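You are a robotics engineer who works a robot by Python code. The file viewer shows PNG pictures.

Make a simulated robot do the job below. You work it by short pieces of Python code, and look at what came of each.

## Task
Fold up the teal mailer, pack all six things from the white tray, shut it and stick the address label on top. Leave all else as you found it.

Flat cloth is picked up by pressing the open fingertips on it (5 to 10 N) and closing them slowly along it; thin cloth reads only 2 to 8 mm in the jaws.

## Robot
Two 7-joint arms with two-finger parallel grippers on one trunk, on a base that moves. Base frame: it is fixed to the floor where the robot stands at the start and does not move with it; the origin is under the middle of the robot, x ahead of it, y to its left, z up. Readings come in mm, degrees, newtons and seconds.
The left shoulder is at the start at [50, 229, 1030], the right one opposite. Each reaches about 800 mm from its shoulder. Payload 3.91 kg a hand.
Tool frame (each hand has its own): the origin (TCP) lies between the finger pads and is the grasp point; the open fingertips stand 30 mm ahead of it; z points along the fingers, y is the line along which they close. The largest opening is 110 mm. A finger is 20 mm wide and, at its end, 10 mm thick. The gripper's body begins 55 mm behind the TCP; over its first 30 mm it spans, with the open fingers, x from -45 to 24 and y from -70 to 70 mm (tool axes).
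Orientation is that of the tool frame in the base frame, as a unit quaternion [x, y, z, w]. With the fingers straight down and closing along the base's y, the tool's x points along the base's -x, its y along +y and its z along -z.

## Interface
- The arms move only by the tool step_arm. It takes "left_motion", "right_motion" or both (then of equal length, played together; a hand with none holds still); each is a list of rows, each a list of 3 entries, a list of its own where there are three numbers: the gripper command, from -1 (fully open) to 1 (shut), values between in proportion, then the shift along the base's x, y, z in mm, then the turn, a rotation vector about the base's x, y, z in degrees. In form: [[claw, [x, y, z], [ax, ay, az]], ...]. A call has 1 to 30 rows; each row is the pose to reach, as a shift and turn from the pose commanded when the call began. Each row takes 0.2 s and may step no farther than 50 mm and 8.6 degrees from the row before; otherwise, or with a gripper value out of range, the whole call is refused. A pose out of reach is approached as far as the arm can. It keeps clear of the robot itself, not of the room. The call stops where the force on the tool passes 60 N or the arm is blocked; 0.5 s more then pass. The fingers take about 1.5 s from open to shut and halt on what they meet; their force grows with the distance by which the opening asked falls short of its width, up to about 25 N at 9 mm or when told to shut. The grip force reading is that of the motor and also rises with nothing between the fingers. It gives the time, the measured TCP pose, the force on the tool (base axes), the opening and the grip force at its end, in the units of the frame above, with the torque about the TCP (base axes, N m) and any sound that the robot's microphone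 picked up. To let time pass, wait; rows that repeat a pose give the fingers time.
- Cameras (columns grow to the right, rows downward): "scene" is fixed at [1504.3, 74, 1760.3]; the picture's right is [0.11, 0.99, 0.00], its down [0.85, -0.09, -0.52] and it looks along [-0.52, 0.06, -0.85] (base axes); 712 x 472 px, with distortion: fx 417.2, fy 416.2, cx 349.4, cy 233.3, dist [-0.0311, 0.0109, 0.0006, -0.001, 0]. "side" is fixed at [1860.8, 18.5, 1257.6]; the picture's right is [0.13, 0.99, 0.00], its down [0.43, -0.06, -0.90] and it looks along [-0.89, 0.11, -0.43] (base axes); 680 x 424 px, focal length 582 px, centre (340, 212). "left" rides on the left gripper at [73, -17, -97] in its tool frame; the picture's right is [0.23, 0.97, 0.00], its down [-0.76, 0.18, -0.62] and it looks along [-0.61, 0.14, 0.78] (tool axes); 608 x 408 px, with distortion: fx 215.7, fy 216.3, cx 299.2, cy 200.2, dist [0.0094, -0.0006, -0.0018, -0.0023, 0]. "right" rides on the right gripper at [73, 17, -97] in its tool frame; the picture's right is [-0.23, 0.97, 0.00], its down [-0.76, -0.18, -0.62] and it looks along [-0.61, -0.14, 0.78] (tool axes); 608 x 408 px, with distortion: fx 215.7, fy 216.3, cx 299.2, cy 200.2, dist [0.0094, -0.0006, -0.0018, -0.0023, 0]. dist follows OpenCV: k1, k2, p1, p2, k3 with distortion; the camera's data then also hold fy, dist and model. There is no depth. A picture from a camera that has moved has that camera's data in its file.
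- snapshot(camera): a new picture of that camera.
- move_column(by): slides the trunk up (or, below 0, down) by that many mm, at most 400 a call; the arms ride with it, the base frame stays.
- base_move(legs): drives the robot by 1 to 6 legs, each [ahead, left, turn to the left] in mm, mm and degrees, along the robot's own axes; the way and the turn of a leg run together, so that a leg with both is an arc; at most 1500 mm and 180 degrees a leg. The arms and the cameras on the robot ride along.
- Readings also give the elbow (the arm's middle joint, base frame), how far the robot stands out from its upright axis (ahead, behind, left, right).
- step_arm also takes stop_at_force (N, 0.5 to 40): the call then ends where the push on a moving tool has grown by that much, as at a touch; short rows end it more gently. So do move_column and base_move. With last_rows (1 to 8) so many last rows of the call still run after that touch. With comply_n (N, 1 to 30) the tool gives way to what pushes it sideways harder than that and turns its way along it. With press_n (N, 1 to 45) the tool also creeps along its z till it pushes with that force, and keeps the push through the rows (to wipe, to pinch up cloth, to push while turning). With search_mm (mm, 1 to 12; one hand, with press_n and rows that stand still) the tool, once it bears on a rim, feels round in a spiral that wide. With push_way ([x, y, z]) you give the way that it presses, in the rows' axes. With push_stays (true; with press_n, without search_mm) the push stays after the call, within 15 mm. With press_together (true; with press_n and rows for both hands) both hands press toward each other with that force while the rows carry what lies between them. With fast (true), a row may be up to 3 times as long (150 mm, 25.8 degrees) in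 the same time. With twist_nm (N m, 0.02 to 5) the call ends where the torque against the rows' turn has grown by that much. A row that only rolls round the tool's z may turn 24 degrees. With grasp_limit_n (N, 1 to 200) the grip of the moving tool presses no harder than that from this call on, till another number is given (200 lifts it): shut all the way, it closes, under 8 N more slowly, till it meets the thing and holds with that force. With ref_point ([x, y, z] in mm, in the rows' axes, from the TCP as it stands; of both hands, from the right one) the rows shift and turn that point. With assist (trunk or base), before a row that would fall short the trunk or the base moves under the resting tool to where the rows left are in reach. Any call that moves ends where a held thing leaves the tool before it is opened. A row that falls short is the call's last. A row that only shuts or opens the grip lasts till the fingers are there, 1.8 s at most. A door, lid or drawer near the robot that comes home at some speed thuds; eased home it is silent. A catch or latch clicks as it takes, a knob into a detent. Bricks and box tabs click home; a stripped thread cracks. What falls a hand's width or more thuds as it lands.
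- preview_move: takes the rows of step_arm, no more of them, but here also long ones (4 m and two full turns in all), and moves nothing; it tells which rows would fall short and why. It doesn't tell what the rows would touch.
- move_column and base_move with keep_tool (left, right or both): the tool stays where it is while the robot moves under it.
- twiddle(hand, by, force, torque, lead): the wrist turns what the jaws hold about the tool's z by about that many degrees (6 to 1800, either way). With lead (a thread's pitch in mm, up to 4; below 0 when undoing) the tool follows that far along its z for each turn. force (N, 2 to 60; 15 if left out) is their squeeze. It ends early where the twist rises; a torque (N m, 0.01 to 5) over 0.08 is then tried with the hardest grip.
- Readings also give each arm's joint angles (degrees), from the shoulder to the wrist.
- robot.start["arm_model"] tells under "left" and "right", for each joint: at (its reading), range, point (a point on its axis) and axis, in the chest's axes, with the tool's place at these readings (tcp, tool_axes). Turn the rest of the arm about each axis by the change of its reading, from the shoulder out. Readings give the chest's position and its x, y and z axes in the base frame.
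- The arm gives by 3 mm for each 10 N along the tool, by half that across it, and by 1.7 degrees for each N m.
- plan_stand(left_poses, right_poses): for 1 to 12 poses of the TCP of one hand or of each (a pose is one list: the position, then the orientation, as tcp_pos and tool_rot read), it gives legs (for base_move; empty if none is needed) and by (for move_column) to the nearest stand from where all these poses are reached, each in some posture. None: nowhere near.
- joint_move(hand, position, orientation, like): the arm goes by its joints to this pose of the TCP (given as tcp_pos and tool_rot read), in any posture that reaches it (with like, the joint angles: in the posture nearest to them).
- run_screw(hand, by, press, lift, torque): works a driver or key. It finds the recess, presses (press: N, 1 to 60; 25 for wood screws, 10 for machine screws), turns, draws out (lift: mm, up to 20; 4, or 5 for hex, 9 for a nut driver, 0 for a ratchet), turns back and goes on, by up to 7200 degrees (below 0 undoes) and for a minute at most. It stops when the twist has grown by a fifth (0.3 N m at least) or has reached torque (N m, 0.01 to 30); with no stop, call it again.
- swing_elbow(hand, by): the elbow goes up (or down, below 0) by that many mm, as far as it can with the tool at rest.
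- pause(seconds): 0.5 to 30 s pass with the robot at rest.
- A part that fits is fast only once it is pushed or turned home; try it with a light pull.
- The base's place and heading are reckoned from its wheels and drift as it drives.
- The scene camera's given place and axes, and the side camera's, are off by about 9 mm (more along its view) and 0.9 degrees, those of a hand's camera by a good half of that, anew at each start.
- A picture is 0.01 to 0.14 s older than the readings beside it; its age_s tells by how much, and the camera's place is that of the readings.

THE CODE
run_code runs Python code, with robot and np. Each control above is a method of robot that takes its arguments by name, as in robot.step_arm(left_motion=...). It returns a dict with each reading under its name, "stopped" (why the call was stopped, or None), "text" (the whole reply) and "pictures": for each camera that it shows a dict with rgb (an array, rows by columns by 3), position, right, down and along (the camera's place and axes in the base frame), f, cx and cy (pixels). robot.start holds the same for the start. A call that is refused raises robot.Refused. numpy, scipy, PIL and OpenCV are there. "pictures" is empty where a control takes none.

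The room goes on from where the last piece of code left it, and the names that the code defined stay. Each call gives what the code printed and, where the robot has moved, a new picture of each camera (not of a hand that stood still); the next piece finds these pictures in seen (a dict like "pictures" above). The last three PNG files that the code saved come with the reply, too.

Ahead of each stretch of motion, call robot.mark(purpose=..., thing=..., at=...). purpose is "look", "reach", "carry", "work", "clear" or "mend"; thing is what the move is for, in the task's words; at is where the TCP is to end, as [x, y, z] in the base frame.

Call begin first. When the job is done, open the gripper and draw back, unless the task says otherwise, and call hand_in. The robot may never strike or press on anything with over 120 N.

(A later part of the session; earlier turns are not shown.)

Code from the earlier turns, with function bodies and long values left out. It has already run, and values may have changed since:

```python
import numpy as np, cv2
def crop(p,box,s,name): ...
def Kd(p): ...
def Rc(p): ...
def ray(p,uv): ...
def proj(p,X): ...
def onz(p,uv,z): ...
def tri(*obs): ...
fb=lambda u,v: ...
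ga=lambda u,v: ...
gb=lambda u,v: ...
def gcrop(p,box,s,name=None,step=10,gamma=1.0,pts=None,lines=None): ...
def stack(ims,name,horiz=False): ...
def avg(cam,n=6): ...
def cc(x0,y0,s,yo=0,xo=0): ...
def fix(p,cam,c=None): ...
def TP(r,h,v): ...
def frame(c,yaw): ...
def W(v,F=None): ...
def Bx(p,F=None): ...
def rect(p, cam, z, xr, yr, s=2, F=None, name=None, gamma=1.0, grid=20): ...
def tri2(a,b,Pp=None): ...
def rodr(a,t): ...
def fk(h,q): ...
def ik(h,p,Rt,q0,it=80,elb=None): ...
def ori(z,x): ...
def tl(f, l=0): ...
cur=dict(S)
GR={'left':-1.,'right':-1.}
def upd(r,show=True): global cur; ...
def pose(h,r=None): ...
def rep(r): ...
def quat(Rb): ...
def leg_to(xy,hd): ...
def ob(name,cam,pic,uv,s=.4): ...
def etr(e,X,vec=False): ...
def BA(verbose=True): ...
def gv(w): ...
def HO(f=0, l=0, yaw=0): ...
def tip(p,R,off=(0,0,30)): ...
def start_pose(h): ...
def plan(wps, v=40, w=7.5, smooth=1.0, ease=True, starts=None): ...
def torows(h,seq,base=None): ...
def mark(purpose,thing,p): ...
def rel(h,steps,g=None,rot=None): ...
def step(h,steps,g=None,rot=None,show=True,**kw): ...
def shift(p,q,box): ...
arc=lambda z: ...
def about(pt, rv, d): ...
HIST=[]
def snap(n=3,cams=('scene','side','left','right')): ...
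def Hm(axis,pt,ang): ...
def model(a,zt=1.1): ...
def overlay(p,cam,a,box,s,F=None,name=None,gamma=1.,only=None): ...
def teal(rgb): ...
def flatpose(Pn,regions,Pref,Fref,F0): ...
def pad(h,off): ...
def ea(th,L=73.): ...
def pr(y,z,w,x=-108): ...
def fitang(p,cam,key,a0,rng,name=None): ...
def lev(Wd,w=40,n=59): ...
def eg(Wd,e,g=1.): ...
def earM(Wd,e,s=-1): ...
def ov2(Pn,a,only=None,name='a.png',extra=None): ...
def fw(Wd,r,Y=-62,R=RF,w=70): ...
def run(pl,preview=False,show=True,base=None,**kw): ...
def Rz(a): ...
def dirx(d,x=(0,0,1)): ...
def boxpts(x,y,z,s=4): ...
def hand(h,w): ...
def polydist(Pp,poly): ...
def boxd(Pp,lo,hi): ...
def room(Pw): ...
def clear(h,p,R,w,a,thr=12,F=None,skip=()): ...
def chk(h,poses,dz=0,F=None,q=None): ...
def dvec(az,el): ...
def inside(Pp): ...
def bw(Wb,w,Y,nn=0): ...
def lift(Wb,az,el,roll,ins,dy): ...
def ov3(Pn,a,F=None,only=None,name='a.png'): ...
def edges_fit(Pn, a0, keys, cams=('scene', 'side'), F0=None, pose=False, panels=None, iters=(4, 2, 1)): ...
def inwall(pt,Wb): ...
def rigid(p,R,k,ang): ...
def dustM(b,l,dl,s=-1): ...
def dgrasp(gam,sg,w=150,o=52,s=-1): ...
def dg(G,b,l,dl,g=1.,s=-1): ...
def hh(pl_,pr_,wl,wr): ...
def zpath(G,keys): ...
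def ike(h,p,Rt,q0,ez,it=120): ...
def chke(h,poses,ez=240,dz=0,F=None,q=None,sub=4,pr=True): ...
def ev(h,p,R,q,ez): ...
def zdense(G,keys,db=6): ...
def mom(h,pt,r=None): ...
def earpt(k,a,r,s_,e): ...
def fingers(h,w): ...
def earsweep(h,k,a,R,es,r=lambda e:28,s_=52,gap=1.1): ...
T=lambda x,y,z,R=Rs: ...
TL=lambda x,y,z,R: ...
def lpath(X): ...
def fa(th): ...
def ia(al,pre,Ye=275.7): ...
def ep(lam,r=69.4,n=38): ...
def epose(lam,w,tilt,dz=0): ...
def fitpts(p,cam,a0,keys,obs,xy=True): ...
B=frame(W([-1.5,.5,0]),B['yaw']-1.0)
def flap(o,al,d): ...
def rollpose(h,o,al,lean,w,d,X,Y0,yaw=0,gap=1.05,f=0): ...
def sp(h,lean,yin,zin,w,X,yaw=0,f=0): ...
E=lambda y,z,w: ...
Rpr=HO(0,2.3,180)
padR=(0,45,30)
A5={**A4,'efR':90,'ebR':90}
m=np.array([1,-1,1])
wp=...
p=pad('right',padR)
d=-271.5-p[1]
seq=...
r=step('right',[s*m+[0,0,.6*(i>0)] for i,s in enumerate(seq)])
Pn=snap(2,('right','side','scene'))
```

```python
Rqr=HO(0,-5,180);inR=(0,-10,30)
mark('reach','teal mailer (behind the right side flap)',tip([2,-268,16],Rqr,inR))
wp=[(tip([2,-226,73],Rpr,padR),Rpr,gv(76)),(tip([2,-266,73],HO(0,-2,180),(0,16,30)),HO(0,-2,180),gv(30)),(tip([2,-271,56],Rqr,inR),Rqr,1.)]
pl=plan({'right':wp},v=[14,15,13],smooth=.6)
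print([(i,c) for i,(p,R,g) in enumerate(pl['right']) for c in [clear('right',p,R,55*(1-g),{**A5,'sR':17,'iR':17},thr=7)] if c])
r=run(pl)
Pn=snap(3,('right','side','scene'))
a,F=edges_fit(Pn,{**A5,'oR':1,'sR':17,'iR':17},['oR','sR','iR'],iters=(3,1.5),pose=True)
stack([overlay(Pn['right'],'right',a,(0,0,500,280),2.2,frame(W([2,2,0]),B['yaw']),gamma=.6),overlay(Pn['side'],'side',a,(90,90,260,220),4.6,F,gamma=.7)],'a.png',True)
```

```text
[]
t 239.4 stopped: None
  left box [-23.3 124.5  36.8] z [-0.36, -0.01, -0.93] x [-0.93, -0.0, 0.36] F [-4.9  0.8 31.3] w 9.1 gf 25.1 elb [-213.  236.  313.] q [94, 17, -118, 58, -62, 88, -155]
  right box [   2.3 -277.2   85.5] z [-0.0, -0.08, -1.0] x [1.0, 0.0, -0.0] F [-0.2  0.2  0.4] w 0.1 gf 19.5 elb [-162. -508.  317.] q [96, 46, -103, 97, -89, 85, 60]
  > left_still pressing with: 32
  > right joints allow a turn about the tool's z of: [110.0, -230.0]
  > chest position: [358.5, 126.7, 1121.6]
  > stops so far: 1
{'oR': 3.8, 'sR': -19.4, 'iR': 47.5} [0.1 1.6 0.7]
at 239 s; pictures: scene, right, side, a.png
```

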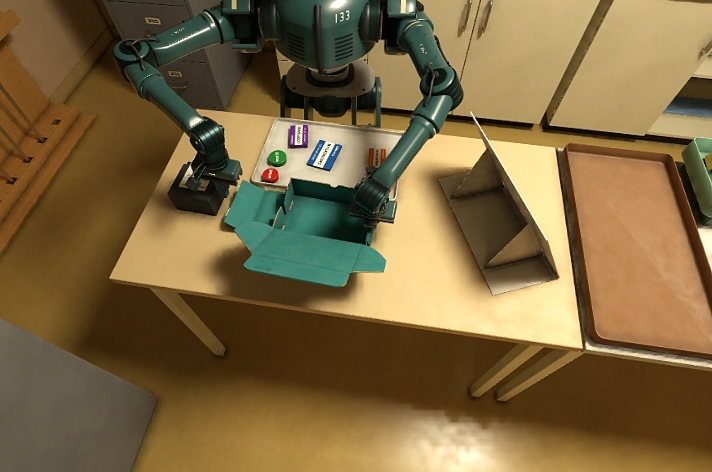

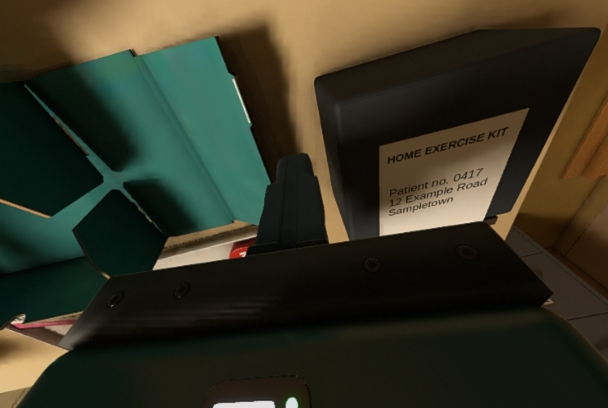

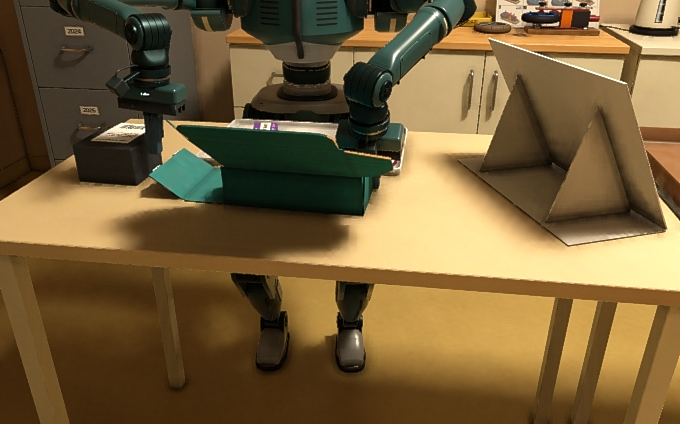

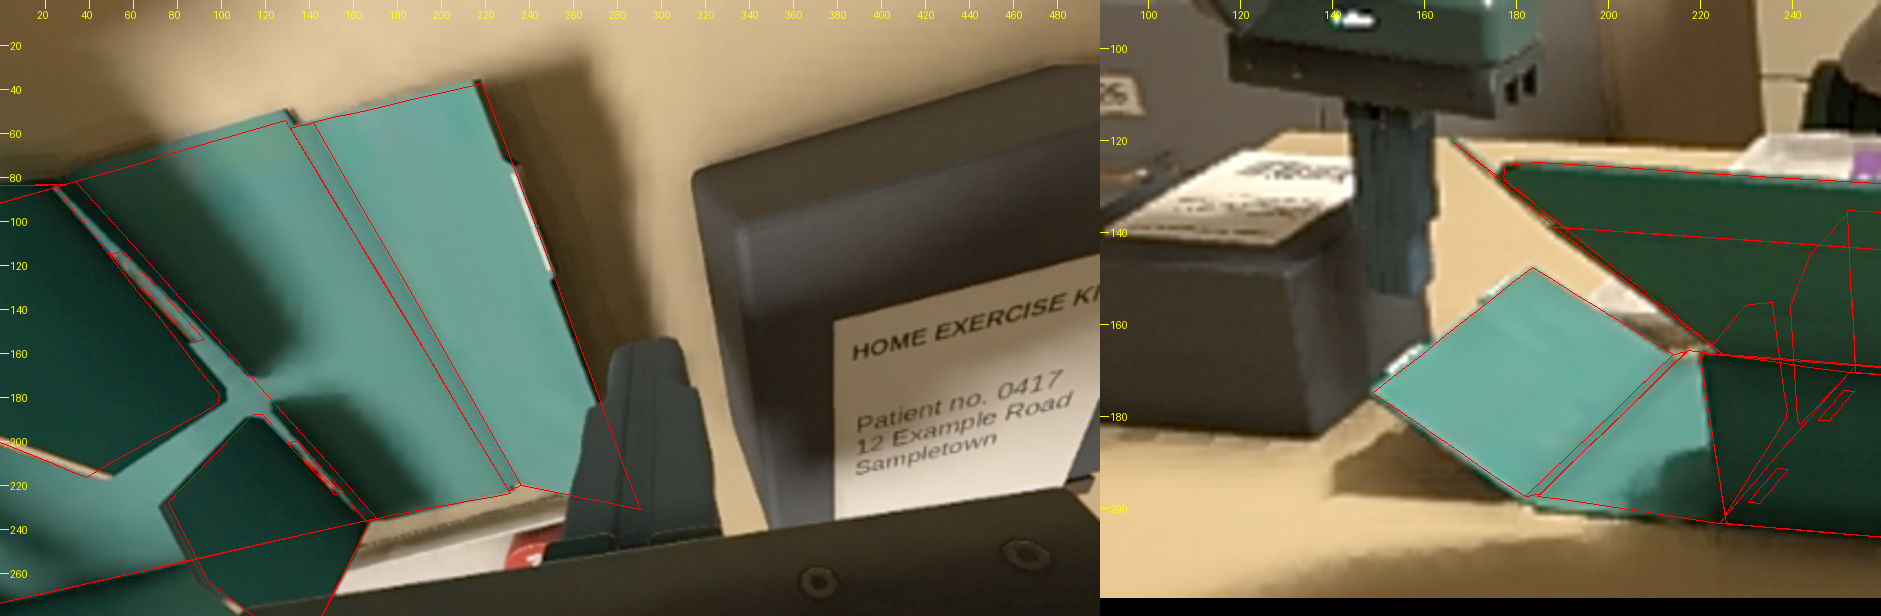

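```python
K=[(1,31,5,0,44),(5,49,5,0,41),(15,57,5,0,38),(31,60,4,0,37),(47,61,2,0,37),(62,62,-1,20,37),(76,65,-5,42,39),(88,72,-9,58,42)]
S=[rollpose('right',o,al,l,w,d,2,120.5,yaw=180) for o,al,l,w,d in K]
for k,(p,R,g) in zip(K,S): print(k,(p+R@[0,-k[3]/2,30]).round(),(p+R@[0,k[3]/2,30]).round(),clear('right',p-[0,2.5,0],R,k[3],{**A5,'oR':k[0],'sR':k[1]/2,'iR':k[1]/2},thr=14,skip=('iR',)))
w0=[(S[0][0]+[0,-4,20],S[0][1],1.),(S[0][0]+[0,-3,0],S[0][1],1.)]
pl=plan({'right':w0+S[1:]},v=[14,12]+[15]*7,w=5,smooth=.5)
mark('work','teal mailer (raise the right side wall)',S[-1][0])
r=run(pl)
print(pad('right',(0,-cur['right_grip_width']/2,30)),pad('right',(0,cur['right_grip_width']/2,30)))
Pn=snap(3,('right','side','scene'))
a={**A5,'oR':80,'sR':40,'iR':40}
a,F=edges_fit(Pn,a,['oR','sR','iR','b','lid'],iters=(3,1.5),pose=True)
stack([overlay(Pn['right'],'right',a,(100,0,560,300),2,frame(W([2,2.5,0]),B['yaw']),gamma=.7),overlay(Pn['side'],'side',a,(150,70,330,230),4,F,gamma=.7)],'a.png',True)
```

```text
(1, 31, 5, 0, 44) [   2. -277.   16.] [   2. -277.   16.] [('fp', 'lblock', 11.7)]
(5, 49, 5, 0, 41) [   2. -258.   39.] [   2. -258.   39.] []
(15, 57, 5, 0, 38) [   2. -236.   59.] [   2. -236.   59.] []
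(31, 60, 4, 0, 37) [   2. -203.   82.] [   2. -203.   82.] []
(47, 61, 2, 0, 37) [   2. -171.   98.] [   2. -171.   98.] []
(62, 62, -1, 20, 37) [   2. -143.  106.] [   2. -163.  105.] []
(76, 65, -5, 42, 39) [   2. -113.  105.] [   2. -155.  102.] []
(88, 72, -9, 58, 42) [  2. -86.  95.] [   2. -143.   86.] []
t 243.3 stopped: None
  left box [-23.1 124.4  36.7] z [-0.36, -0.0, -0.93] x [-0.93, 0.0, 0.36] F [-5.6  1.4 33.4] w 9.1 gf 24.9 elb [-213.  236.  313.] q [93, 17, -118, 58, -62, 88, -155]
  right box [   3.3 -119.9  121. ] z [0.0, 0.16, -0.99] x [1.0, -0.0, 0.0] F [ 1.3 -0.8  1.3] w 57.7 gf 0.0 elb [-122. -421.  321.] q [93, 29, -94, 88, -84, 79, 68]
  > left_still pressing with: 32
  > right joints allow a turn about the tool's z of: [100.0, -240.0]
  > chest position: [358.9, 126.0, 1123.9]
  > stops so far: 1
[  3.4 -86.7  95.9] [   3.3 -143.7   86.8]
{'oR': 76.7, 'sR': 41.2, 'iR': 44.0, 'b': 81.9, 'lid': -46.0} [-0.1  1.6  1. ]
at 243 s; pictures: scene, right, side, a.png
```

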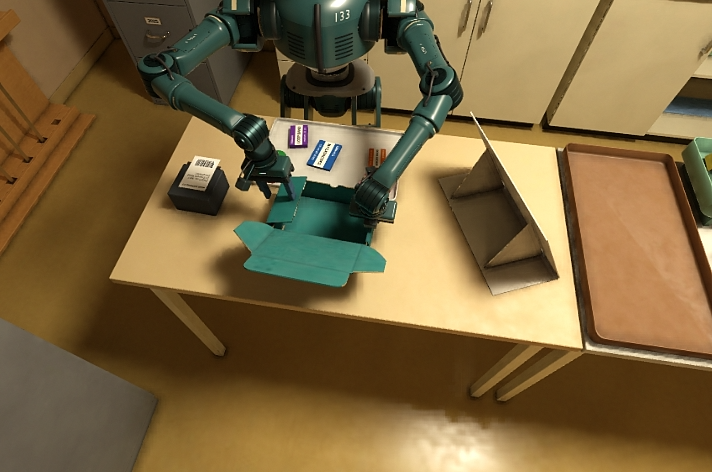

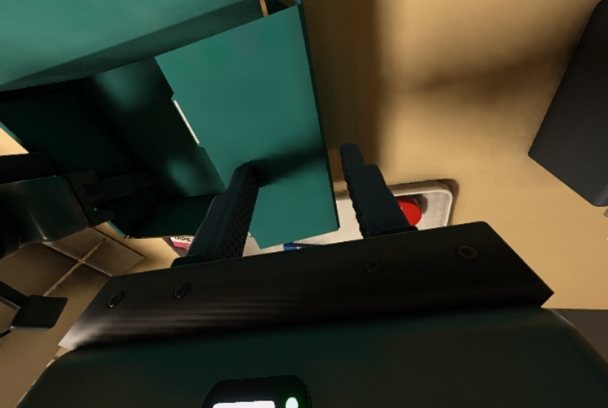

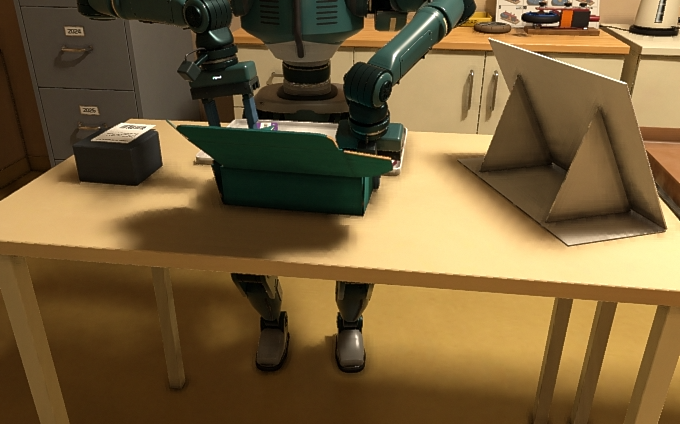

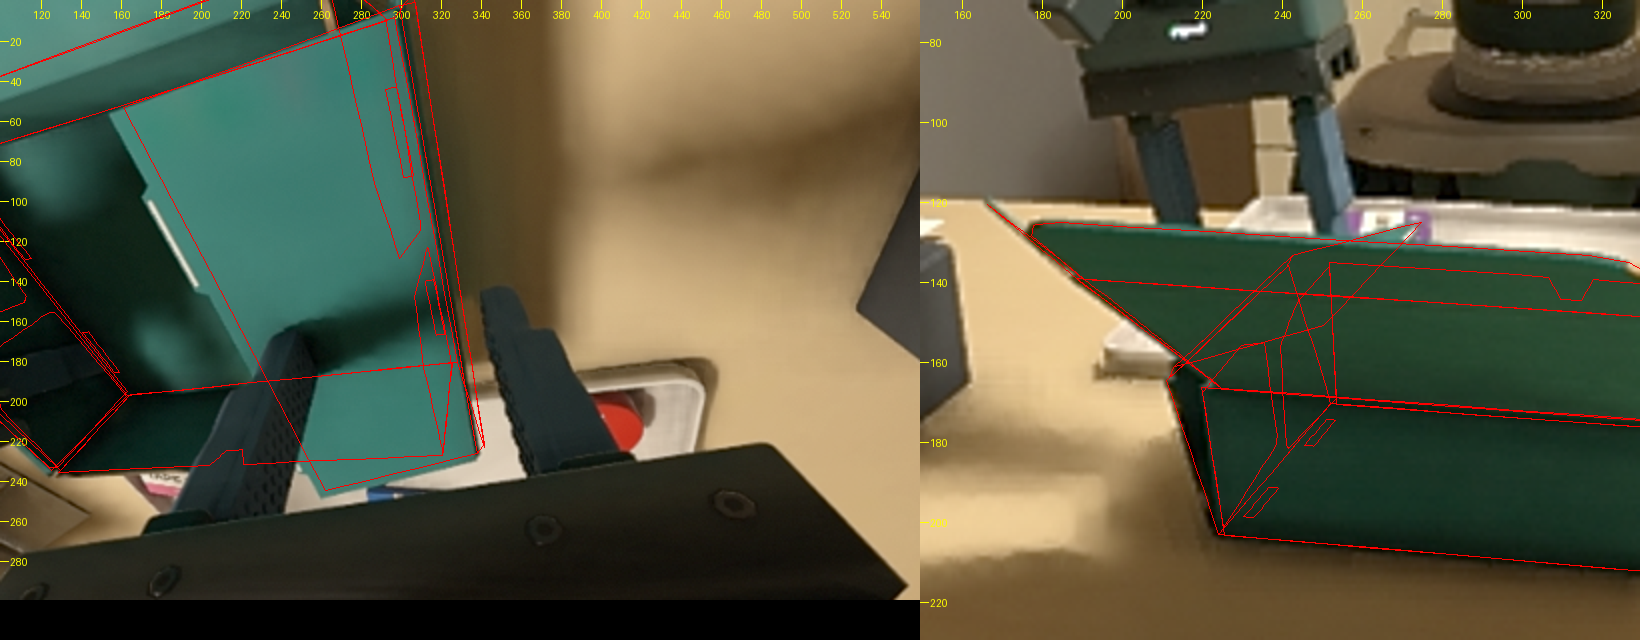

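```python
KK=[(-12,84.5,89,58,2,0),(-16,82.5,82,62,2,0),(-16,81.5,77,62,2,0),(-15,78.5,73,55,2,2),(-13,76.5,67,50,4,5),(-11,76.5,60,50,8,8),(-9.5,77.5,54,46,13,11),(-8,79.5,48,46,18,14),(-6.5,82.5,43,41,24,17),(-5,86.5,39,37,30,20),(-3.5,91.5,35,32,35,23),(-2,96.5,32,27,39,26),(-1,101.5,31,22,42,28),(0,107,32,17,44,28)]
rows=[sp('right',l,y,z,w,X,180,f) for l,y,z,w,X,f in KK]
Rtr=HO(28,0,180)
rows+=[(tip([44,-116.8,z],Rtr),Rtr,1.) for z in(34,35,35,35,35,35,35)]
A6={**A5,'oR':90,'sR':90,'iR':90}
print([(i,c) for i,(p,R,g) in enumerate(rows) for c in [clear('right',p-[2,2.5,0],R,55*(1-g),A6,thr=10,skip=('iR','oR','efR','ebR','sR'))] if c])
p=tip([44,-117,12],Rtr);print(clear('right',p,Rtr,9,A6,thr=10,skip=('iR','oR','efR','ebR')),p+Rtr@[-45,0,-55])
mark('work','teal mailer (roll the right inner wall down and press it home)',p)
r=run({'right':rows})
Pn=snap(2,('right',))
im1=overlay(Pn['right'],'right',A6,(160,0,460,280),2.8,frame(W([2,2.5,0]),B['yaw']),gamma=.5)
stack([im1],'a.png',True)
```

```text
[]
[('fp', 'bot', 5.2), ('fp', 'sR', 0.0), ('fp', 'table', 7.3), ('carp', 'sR', 0.0), ('fm', 'bot', 5.2), ('fm', 'sR', 4.0), ('fm', 'table', 7.3), ('carm', 'sR', 2.0), ('rail', 'sR', 2.5), ('block', 'sR', 0.0)] [ -35.6 -117.    65.9]
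t 247.6 stopped: None
  left box [-22.6 122.9  35.3] z [-0.36, -0.01, -0.93] x [-0.93, -0.02, 0.36] F [-2.8 -1.2 32.9] w 9.1 gf 24.9 elb [-214.  237.  311.] q [94, 17, -118, 58, -62, 88, -154]
  right box [  25.7 -115.9   59.3] z [0.47, 0.01, -0.89] x [0.89, 0.01, 0.47] F [-4.6  3.8 -1. ] w 8.9 gf 18.9 elb [-116. -398.  307.] q [94, 24, -108, 98, -118, 72, 90]
  > left_mean force: [-3.0, -0.9, 32.06]
  > left_still pressing with: 32
  > right_mean force: [-3.2, 5.19, -1.39]
  > right joints allow a turn about the tool's z of: [120.0, -270.0]
  > chest position: [357.4, 125.6, 1119.2]
  > stops so far: 1
at 248 s; pictures: scene, right, side, a.png
```

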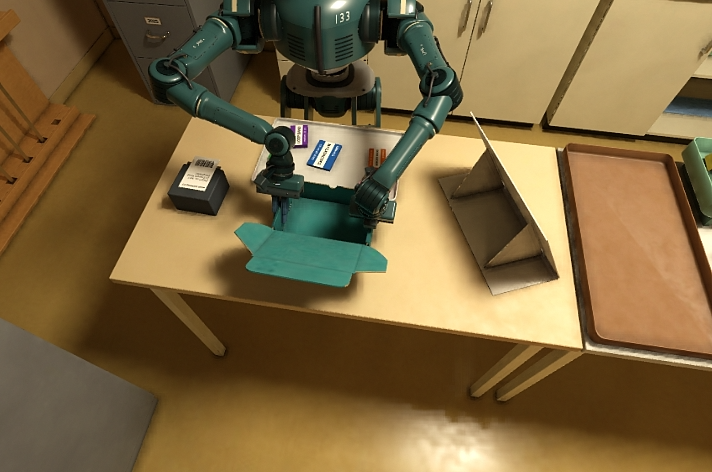

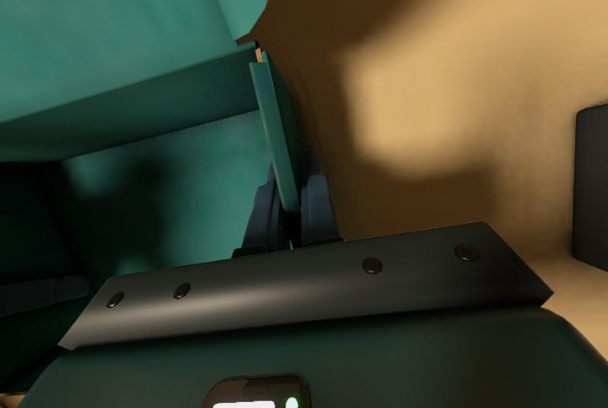

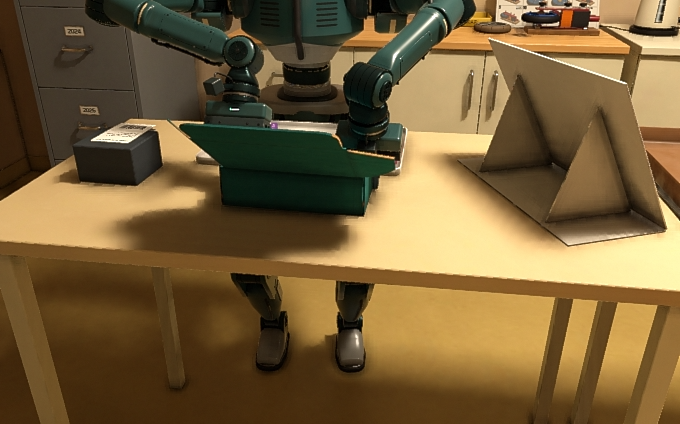

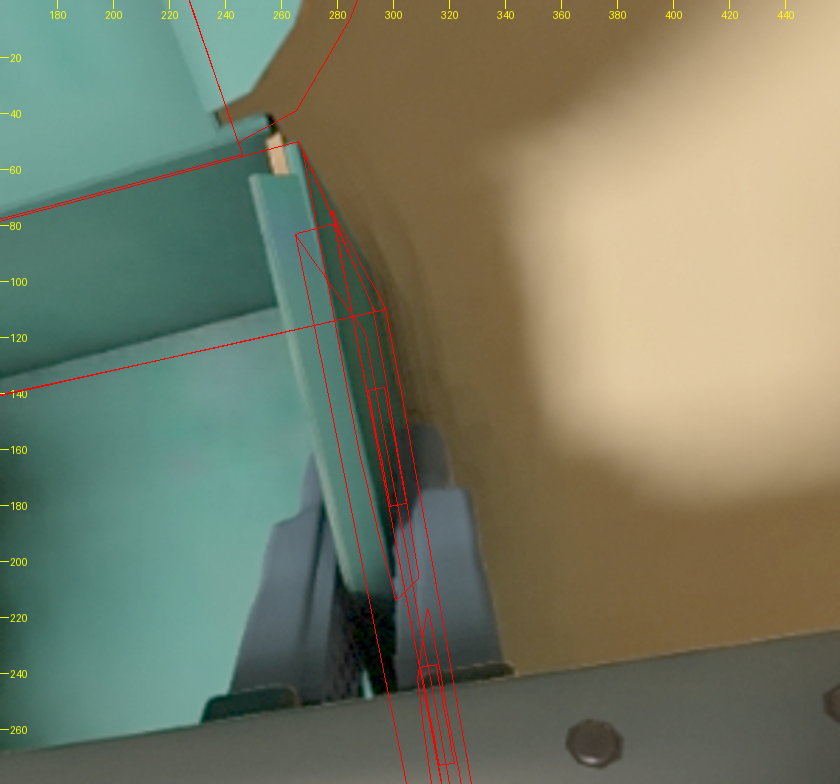

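```python
r=step('right',[[0,1.5,-3],[0,3,-8],[0,3,-13],[0,3,-18],[0,3,-23],[0,3,-27],[0,3,-27],[0,3,-27],[0,3,-27]],g=1.,grasp_limit_n=11,press_n=37,push_way=[0,0,-1])
print(pad('right',(-45,0,-55)),pad('right',(0,0,30)),np.array(r['right_wrist_torque'])@B['R'])
Pn=snap(2,('right','side','scene'))
stack([gcrop(Pn['right'],(160,0,460,280),2.8,gamma=.5,step=20),gcrop(Pn['scene'],(220,150,400,300),5,gamma=.6)],'a.png',True)
```

```text
t 250.3 stopped: None
  left box [-22.5 122.9  35.3] z [-0.36, -0.01, -0.93] x [-0.93, -0.02, 0.36] F [ 2.5 -2.5 32. ] w 9.1 gf 24.8 elb [-212.  234.  309.] q [93, 16, -118, 57, -62, 88, -154]
  right box [  27.7 -116.3   41.2] z [0.45, 0.0, -0.89] x [0.89, -0.0, 0.45] F [-4.1 -7.4 35.2] w 10.2 gf 9.6 elb [-117. -395.  298.] q [91, 24, -108, 95, -118, 70, 90]
  > left_mean force: [2.14, -2.94, 33.03]
  > left_still pressing with: 32
  > right_mean force: [-6.61, -7.21, 36.24]
  > right joints allow a turn about the tool's z of: [110.0, -280.0]
  > chest position: [356.5, 125.4, 1118.2]
  > heard: click, click
  > stops so far: 1
[ -37.1 -116.5   70.3] [  41.1 -116.1   14.4] [-0.1  1.6  0. ]
at 250 s; pictures: scene, right, side, a.png
```

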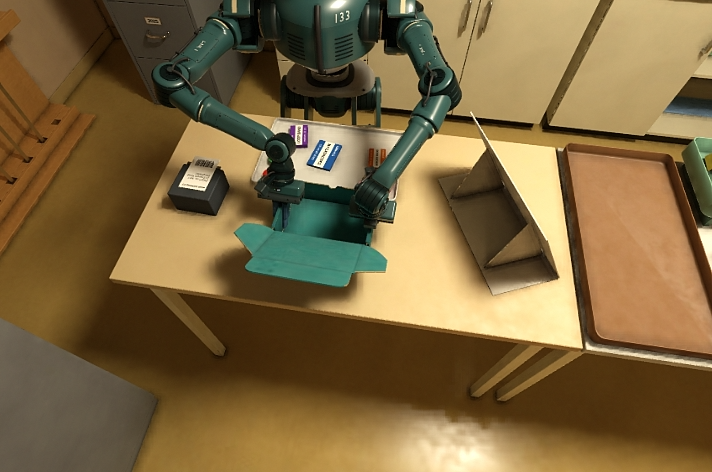

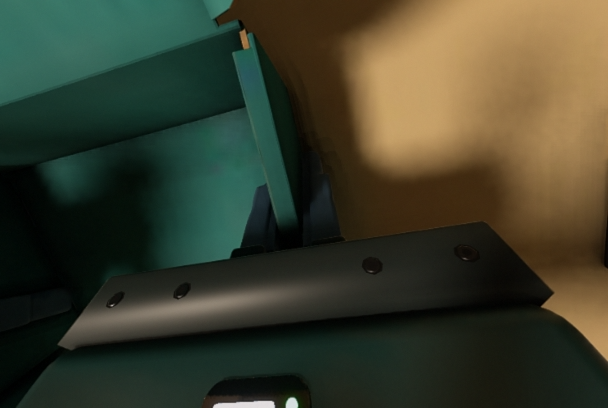

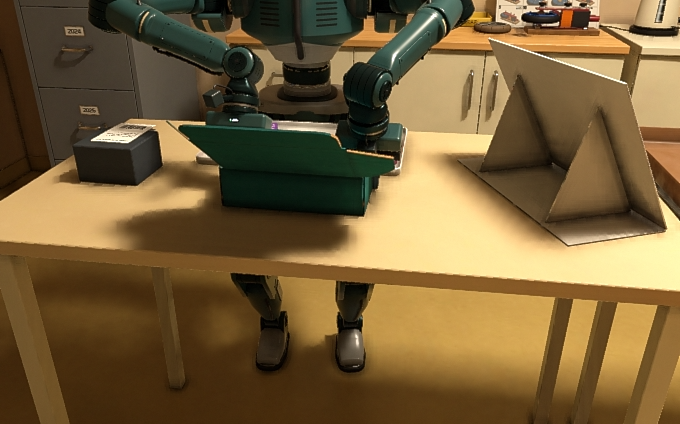

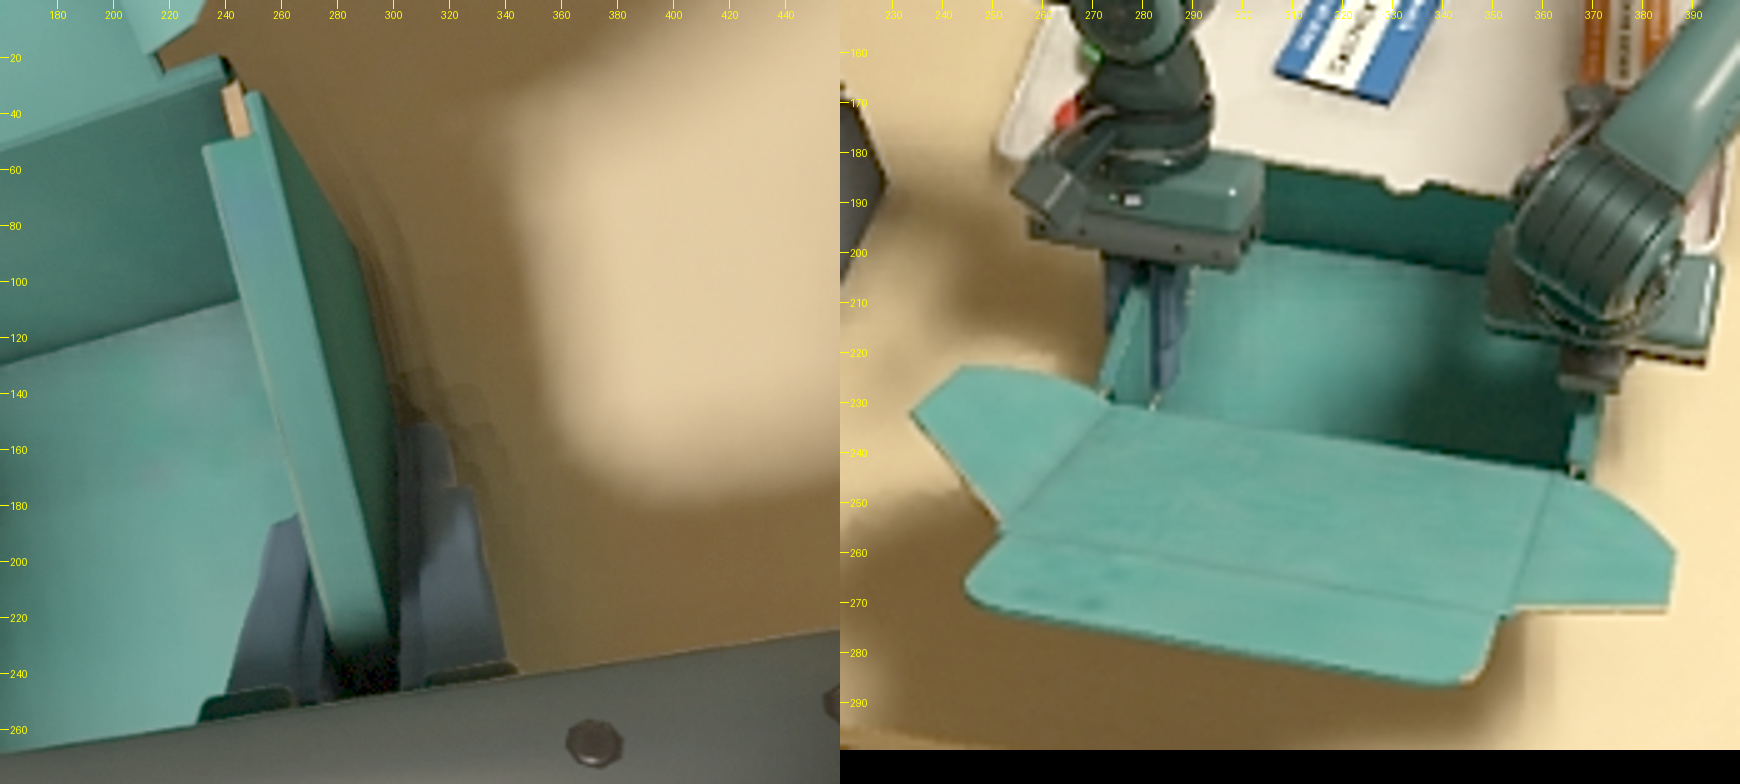

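```python
mark('clear','teal mailer (side walls)',[20,-116,190])
stL=[[0,0,8],[0,0,17],[0,0,26],[0,0,36],[0,0,46],[0,0,52]];stR=[[0,-1,8],[0,-2,17],[0,-3,26],[0,-3,36],[0,-3,46],[0,-3,52]]
r=robot.step_arm(left_motion=rel('left',stL,gv(44)),right_motion=rel('right',stR,gv(44)),grasp_limit_n=200);GR['left']=GR['right']=gv(44);upd(r)
r=upd(robot.move_column(by=130))
Pn=snap(3)
a,F=edges_fit(Pn,{**A6,'b':85,'lid':-47},['b','lid','f','dR','dL','t'],iters=(3,1.5),pose=True)
stack([overlay(Pn['scene'],'scene',a,(220,100,440,310),4,F,gamma=.7),gcrop(Pn['left'],(0,0,608,300),1.5,gamma=.7,step=50)],'a.png',True)
```

```text
t 252.6 stopped: None
  left box [-27.  124.2  70.8] z [-0.38, -0.0, -0.92] x [-0.92, 0.0, 0.38] F [-0.3  0.3 -0.2] w 43.9 gf 0.1 elb [-216.  241.  328.] q [97, 18, -117, 60, -61, 93, -154]
  right box [  30.7 -115.1   74.8] z [0.47, -0.0, -0.88] x [0.88, 0.0, 0.47] F [-0.3 -0.2 -0.2] w 43.7 gf 0.0 elb [-121. -404.  314.] q [94, 25, -106, 99, -117, 74, 90]
  > left joints allow a turn about the tool's z of: [20.0, -330.0]
  > right joints allow a turn about the tool's z of: [120.0, -270.0]
  > chest position: [361.4, 126.3, 1119.4]
  > stops so far: 1
t 255.4 stopped: the arm was blocked (the scanner: something stands in the trunk's way); the commanded pose is now the measured one
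  left box [-27.  126.1 159.8] z [-0.38, -0.0, -0.92] x [-0.92, 0.0, 0.38] F [-0.5 -0.4  0.5] w 43.9 gf 0.1 elb [-220.  243.  420.] q [98, 18, -118, 60, -60, 92, -154]
  right box [  30.8 -115.6  163.4] z [0.47, -0.0, -0.88] x [0.88, 0.0, 0.47] F [-0.3  0.1  0.5] w 43.7 gf 0.0 elb [-120. -401.  411.] q [95, 25, -107, 98, -117, 73, 91]
  > chest position: [361.9, 125.6, 1210.1]
  > stops so far: 2
  > stopped: the arm was blocked (the scanner: something stands in the trunk's way); the commanded pose is now the measured one
{'b': 83.4, 'lid': -46.6, 'f': 91.2, 'dR': 34.2, 'dL': -1.4, 't': -1.9} [5.3 1.7 4.5]
at 255 s; pictures: scene, right, left, side, a.png
```

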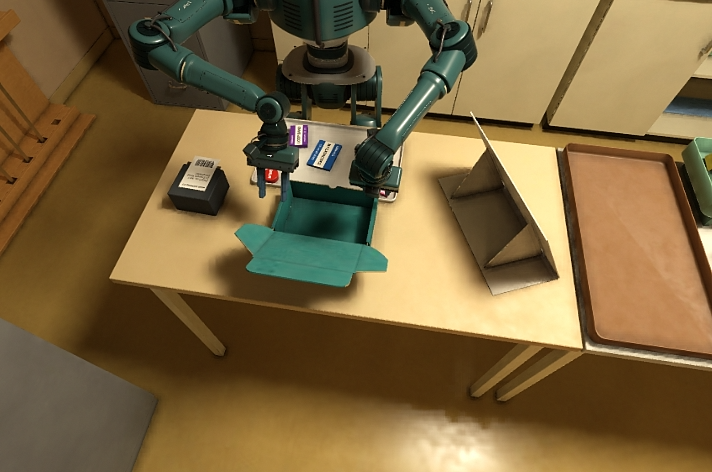

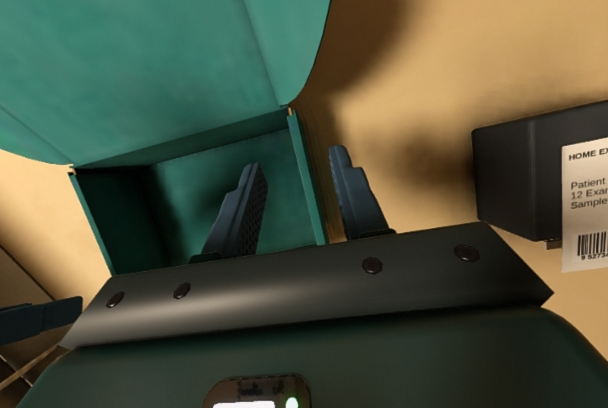

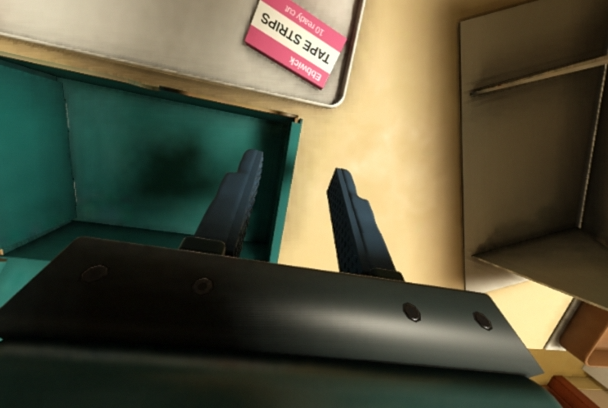

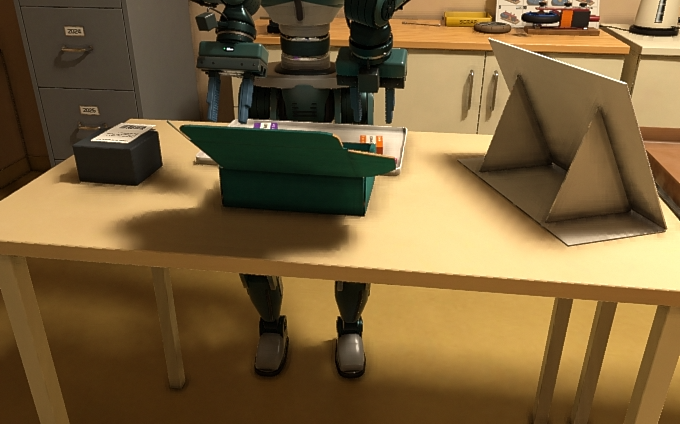

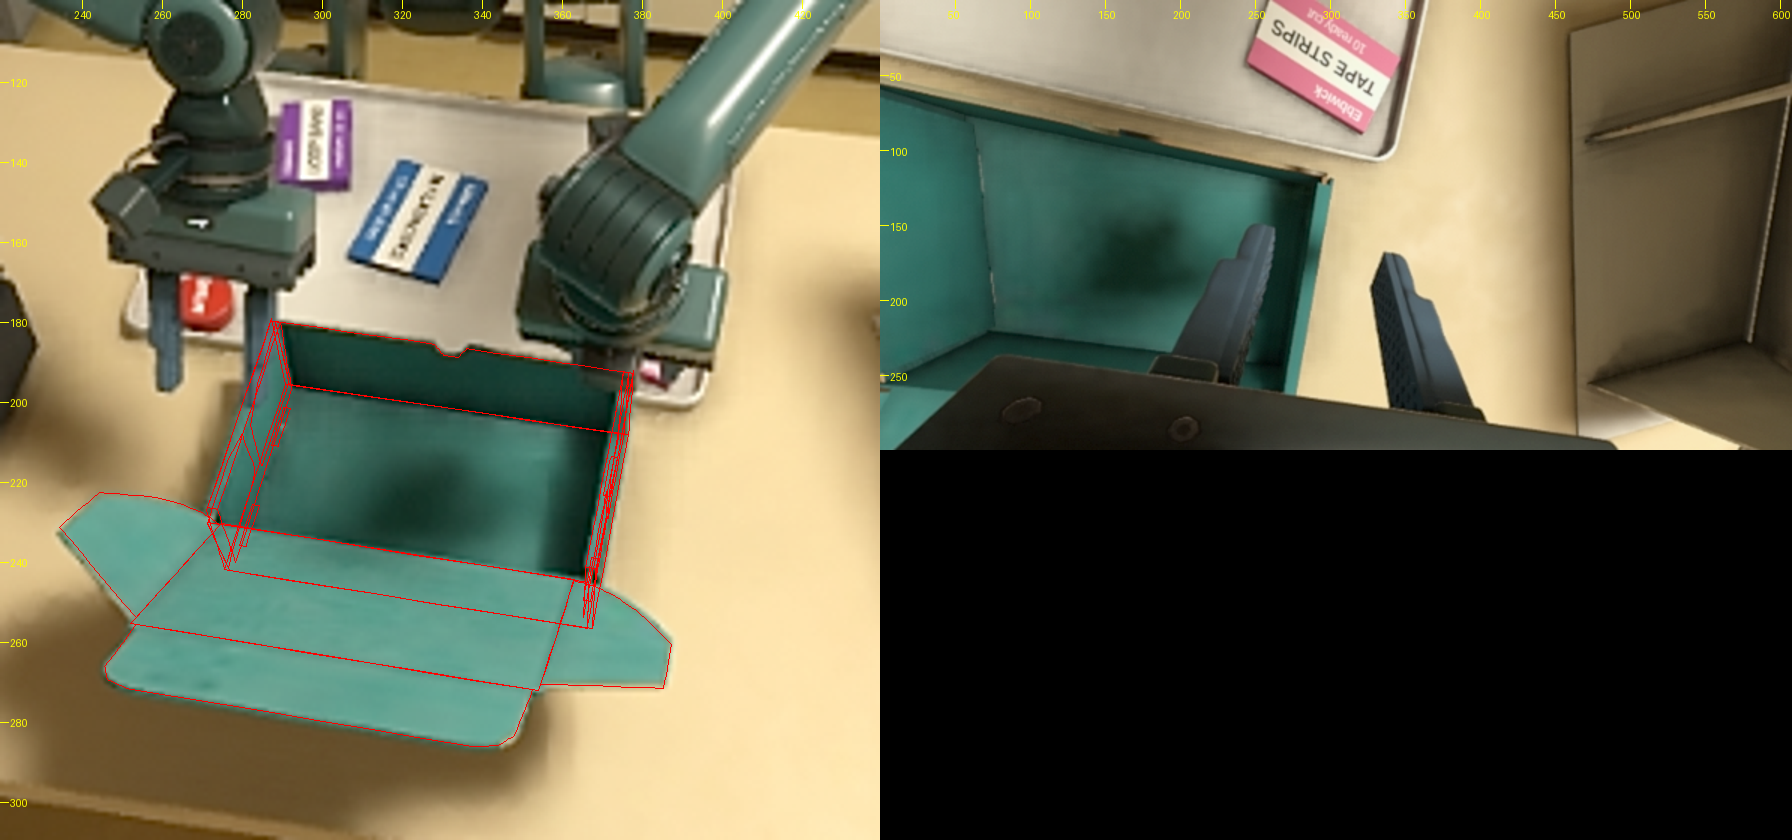

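```python
B=F;A7={**A6,'b':83.5,'lid':-46.6,'f':88.5,'dR':34,'dL':-1,'t':-2}
print([(i,c['time'],list(p)) for i,(c,p) in enumerate(HIST) if c['time']>146])
def H(t,cam): return [p[cam] for c,p in HIST if abs(c['time']-t)<.3 and cam in p][-1]
ims=[rect(H(150.3,'scene'),'scene',20,(-400,-70),(-260,220),2.,gamma=.8),rect(H(174.2,'right'),'right',20,(-400,-70),(-260,60),2.,gamma=.8)]
stack(ims,'a.png',True)
stack([rect(Pn['left'],'left',18,(-230,-60),(0,200),3.5,gamma=.8),overlay(Pn['left'],'left',A7,(0,40,340,280),2.5,gamma=.7)],'b.png',True)
```

```text
[(29, 146.7, ['scene', 'side', 'left']), (30, 150.3, ['scene', 'side', 'left']), (31, 156.2, ['left', 'side']), (32, 160.1, ['left', 'side', 'scene']), (33, 164.0, ['left', 'side']), (34, 167.4, ['left', 'side', 'scene']), (35, 169.8, ['left', 'side', 'scene']), (36, 174.2, ['right', 'side', 'scene']), (37, 178.3, ['right', 'side', 'scene']), (38, 179.7, ['right', 'side', 'scene']), (39, 183.6, ['left', 'side', 'scene']), (40, 186.7, ['left', 'scene']), (41, 189.7, ['left', 'side', 'scene']), (42, 193.3, ['left', 'side', 'scene']), (43, 196.6, ['left', 'side', 'scene']), (44, 199.1, ['left', 'side', 'scene']), (45, 201.8, ['left', 'side', 'scene']), (46, 203.1, ['left', 'side', 'scene']), (47, 204.4, ['left', 'side', 'scene']), (48, 209.3, ['left', 'side', 'scene']), (49, 212.3, ['right', 'side', 'scene']), (50, 215.1, ['right', 'scene']), (51, 219.6, ['right', 'side', 'scene']), (52, 226.5, ['right', 'side', 'scene']), (53, 226.5, ['right', 'side', 'scene']), (54, 233.3, ['right']), (55, 236.2, ['right', 'side', 'scene']), (56, 239.4, ['right', 'side', 'scene']), (57, 243.3, ['right', 'side', 'scene']), (58, 247.6, ['right']), (59, 250.3, ['right', 'side', 'scene']), (60, 255.4, ['scene', 'side', 'left', 'right'])]
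at 255 s; pictures: a.png, b.png
```

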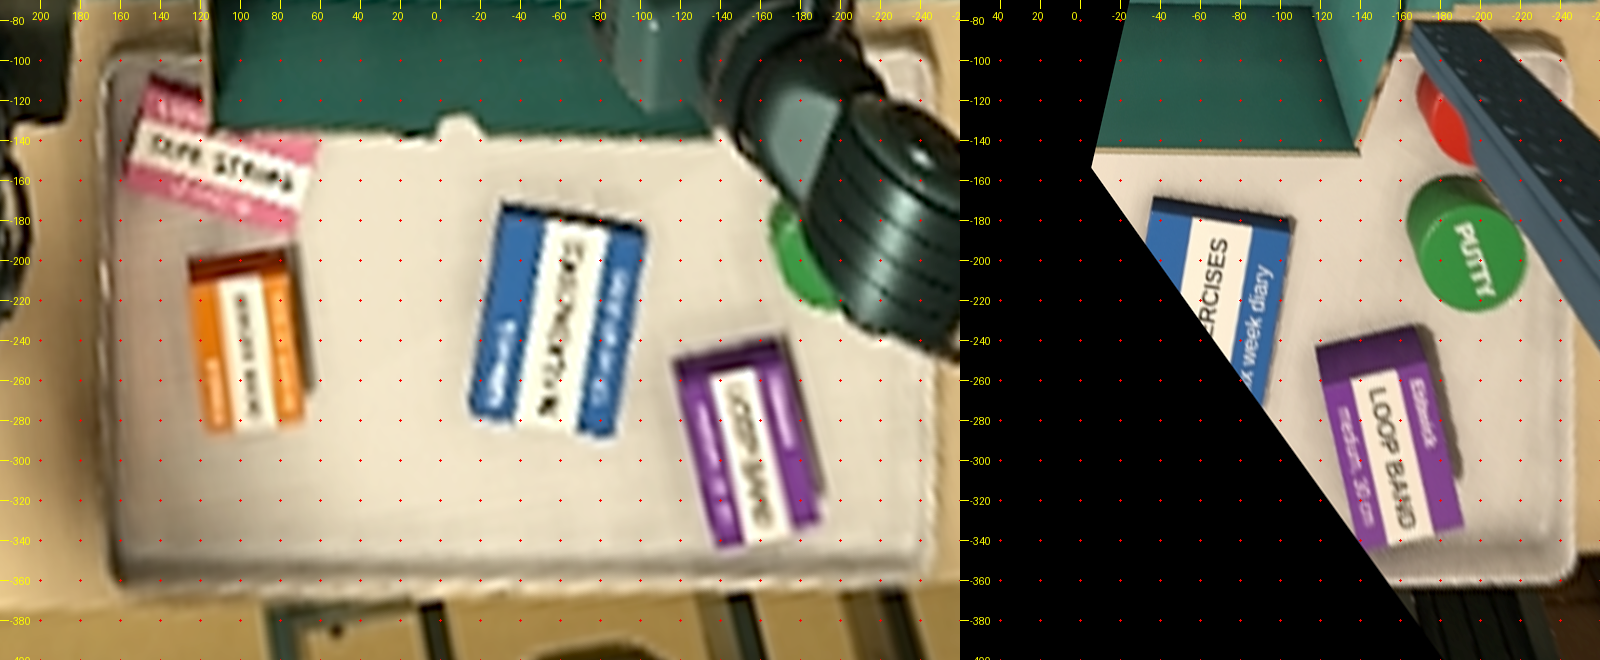

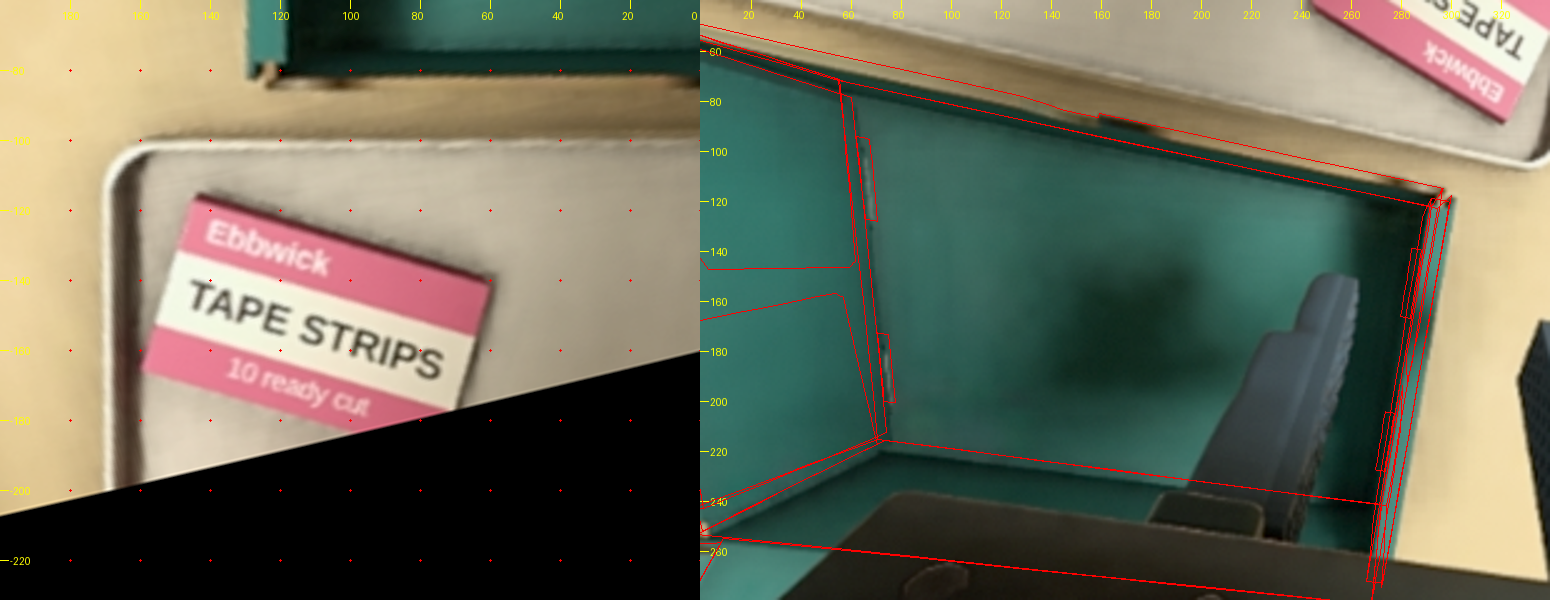

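```python
IT={'green':((-195,-194),180-38),'red':((-133,-190),180),'purple':((-298,-155.5),180+12.7),'pink':((-154.8,101.6),74.5),'orange':((-246,95.3),4),'blue':((-240,-62.5),-9.5)}
def V(xy,z,yaw,w): R=HO(0,0,yaw);return (tip([xy[0],xy[1],z],R),R,gv(w) if w is not None else None)
print(HO(0,0,142)[:,1],HO(0,0,74.5)[:,1])
wR=[(tip([-90,-160,125],HO(12,0,162)),HO(12,0,162),gv(58)),V(IT['green'][0],62,IT['green'][1],66)]
wL=[(tip([-105,116,120],HO(-10,0,38)),HO(-10,0,38),gv(56)),V(IT['pink'][0],62,IT['pink'][1],66)]
pl=plan({'right':wR,'left':wL},v=36,w=8)
for h in pl:
    print([(i,c) for i,(p,R,g) in enumerate(pl[h]) for c in [clear(h,p,R,55*(1-g),A7,thr=12)] if c]);chk(h,pl[h][3::4]+pl[h][-1:])
r=run(pl,preview=True)
```

```text
[-0.6 -0.8  0. ] [-1.   0.3  0. ]
[]
[ -53. -145.  158.] q [  94.   32. -104.  111. -110.   78.  103.] err 0.1 reach 378 elbO [-283. -391.  403.] {}
[-135. -173.  130.] q [  89.   38. -104.  123. -106.   80.  121.] err 0.0 reach 325 elbO [-300. -421.  381.] {}
[-195. -194.   92.] q [  83.   42. -106.  130. -108.   78.  137.] err 0.2 reach 295 elbO [-315. -439.  353.] {}
[-195. -194.   92.] q [  83.   42. -106.  130. -108.   78.  137.] err 0.2 reach 295 elbO [-315. -439.  353.] {}
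[]
[-74. 119. 153.] q [ 105.   28. -122.   85.  -63.   77. -118.] err 0.0 reach 477 elbO [-306.  343.  451.] {}
[-121.  110.  127.] q [ 110.   32. -130.  104.  -73.   61.  -76.] err 0.0 reach 406 elbO [-324.  364.  470.] {}
[-155.  102.   92.] q [ 111.   30. -138.  115.  -87.   50.  -38.] err 0.0 reach 363 elbO [-321.  358.  474.] {}
[-155.  102.   92.] q [ 111.   30. -138.  115.  -87.   50.  -38.] err 0.0 reach 363 elbO [-321.  358.  474.] {}
12 every row is in reach
at 255 s; pictures: scene, side
```

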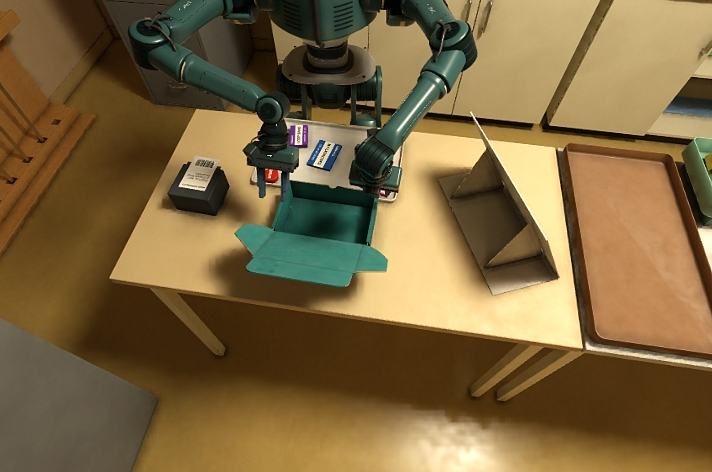

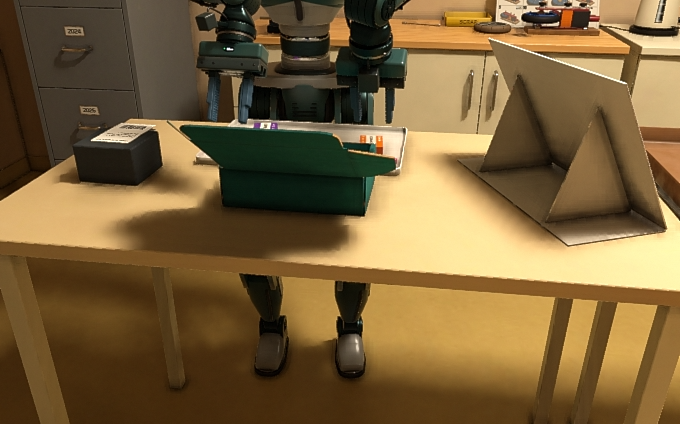

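```python
mark('reach','green putty tin and pink tape box in the white tray',V(IT['green'][0],7,142,66)[0])
r=run(pl)
Pn=snap(3,('right','left','scene'))
stack([rect(Pn['right'],'right',24,(-300,-80),(-270,-110),3.6,gamma=.8),rect(Pn['left'],'left',17,(-300,-80),(-60,190),3.6,gamma=.8)],'a.png',True)
```

```text
t 258.9 stopped: None
  left box [-154.4  100.6   94.5] z [0.0, 0.0, -1.0] x [-0.27, -0.96, -0.0] F [ 0.2  0.5 -0.7] w 65.6 gf 0.0 elb [-270.  331.  435.] q [103, 36, -126, 115, -92, 60, -38]
  right box [-196.5 -194.2   95.2] z [-0.0, 0.0, -1.0] x [0.79, -0.62, -0.0] F [-1.1  0.9 -0.2] w 65.6 gf 0.0 elb [-172. -483.  354.] q [83, 42, -107, 130, -108, 77, 137]
  > left joints allow a turn about the tool's z of: [130.0, -210.0]
  > right joints allow a turn about the tool's z of: [40.0, -310.0]
  > chest position: [361.7, 125.6, 1210.4]
  > stops so far: 2
at 259 s; pictures: scene, right, left, side, a.png
```

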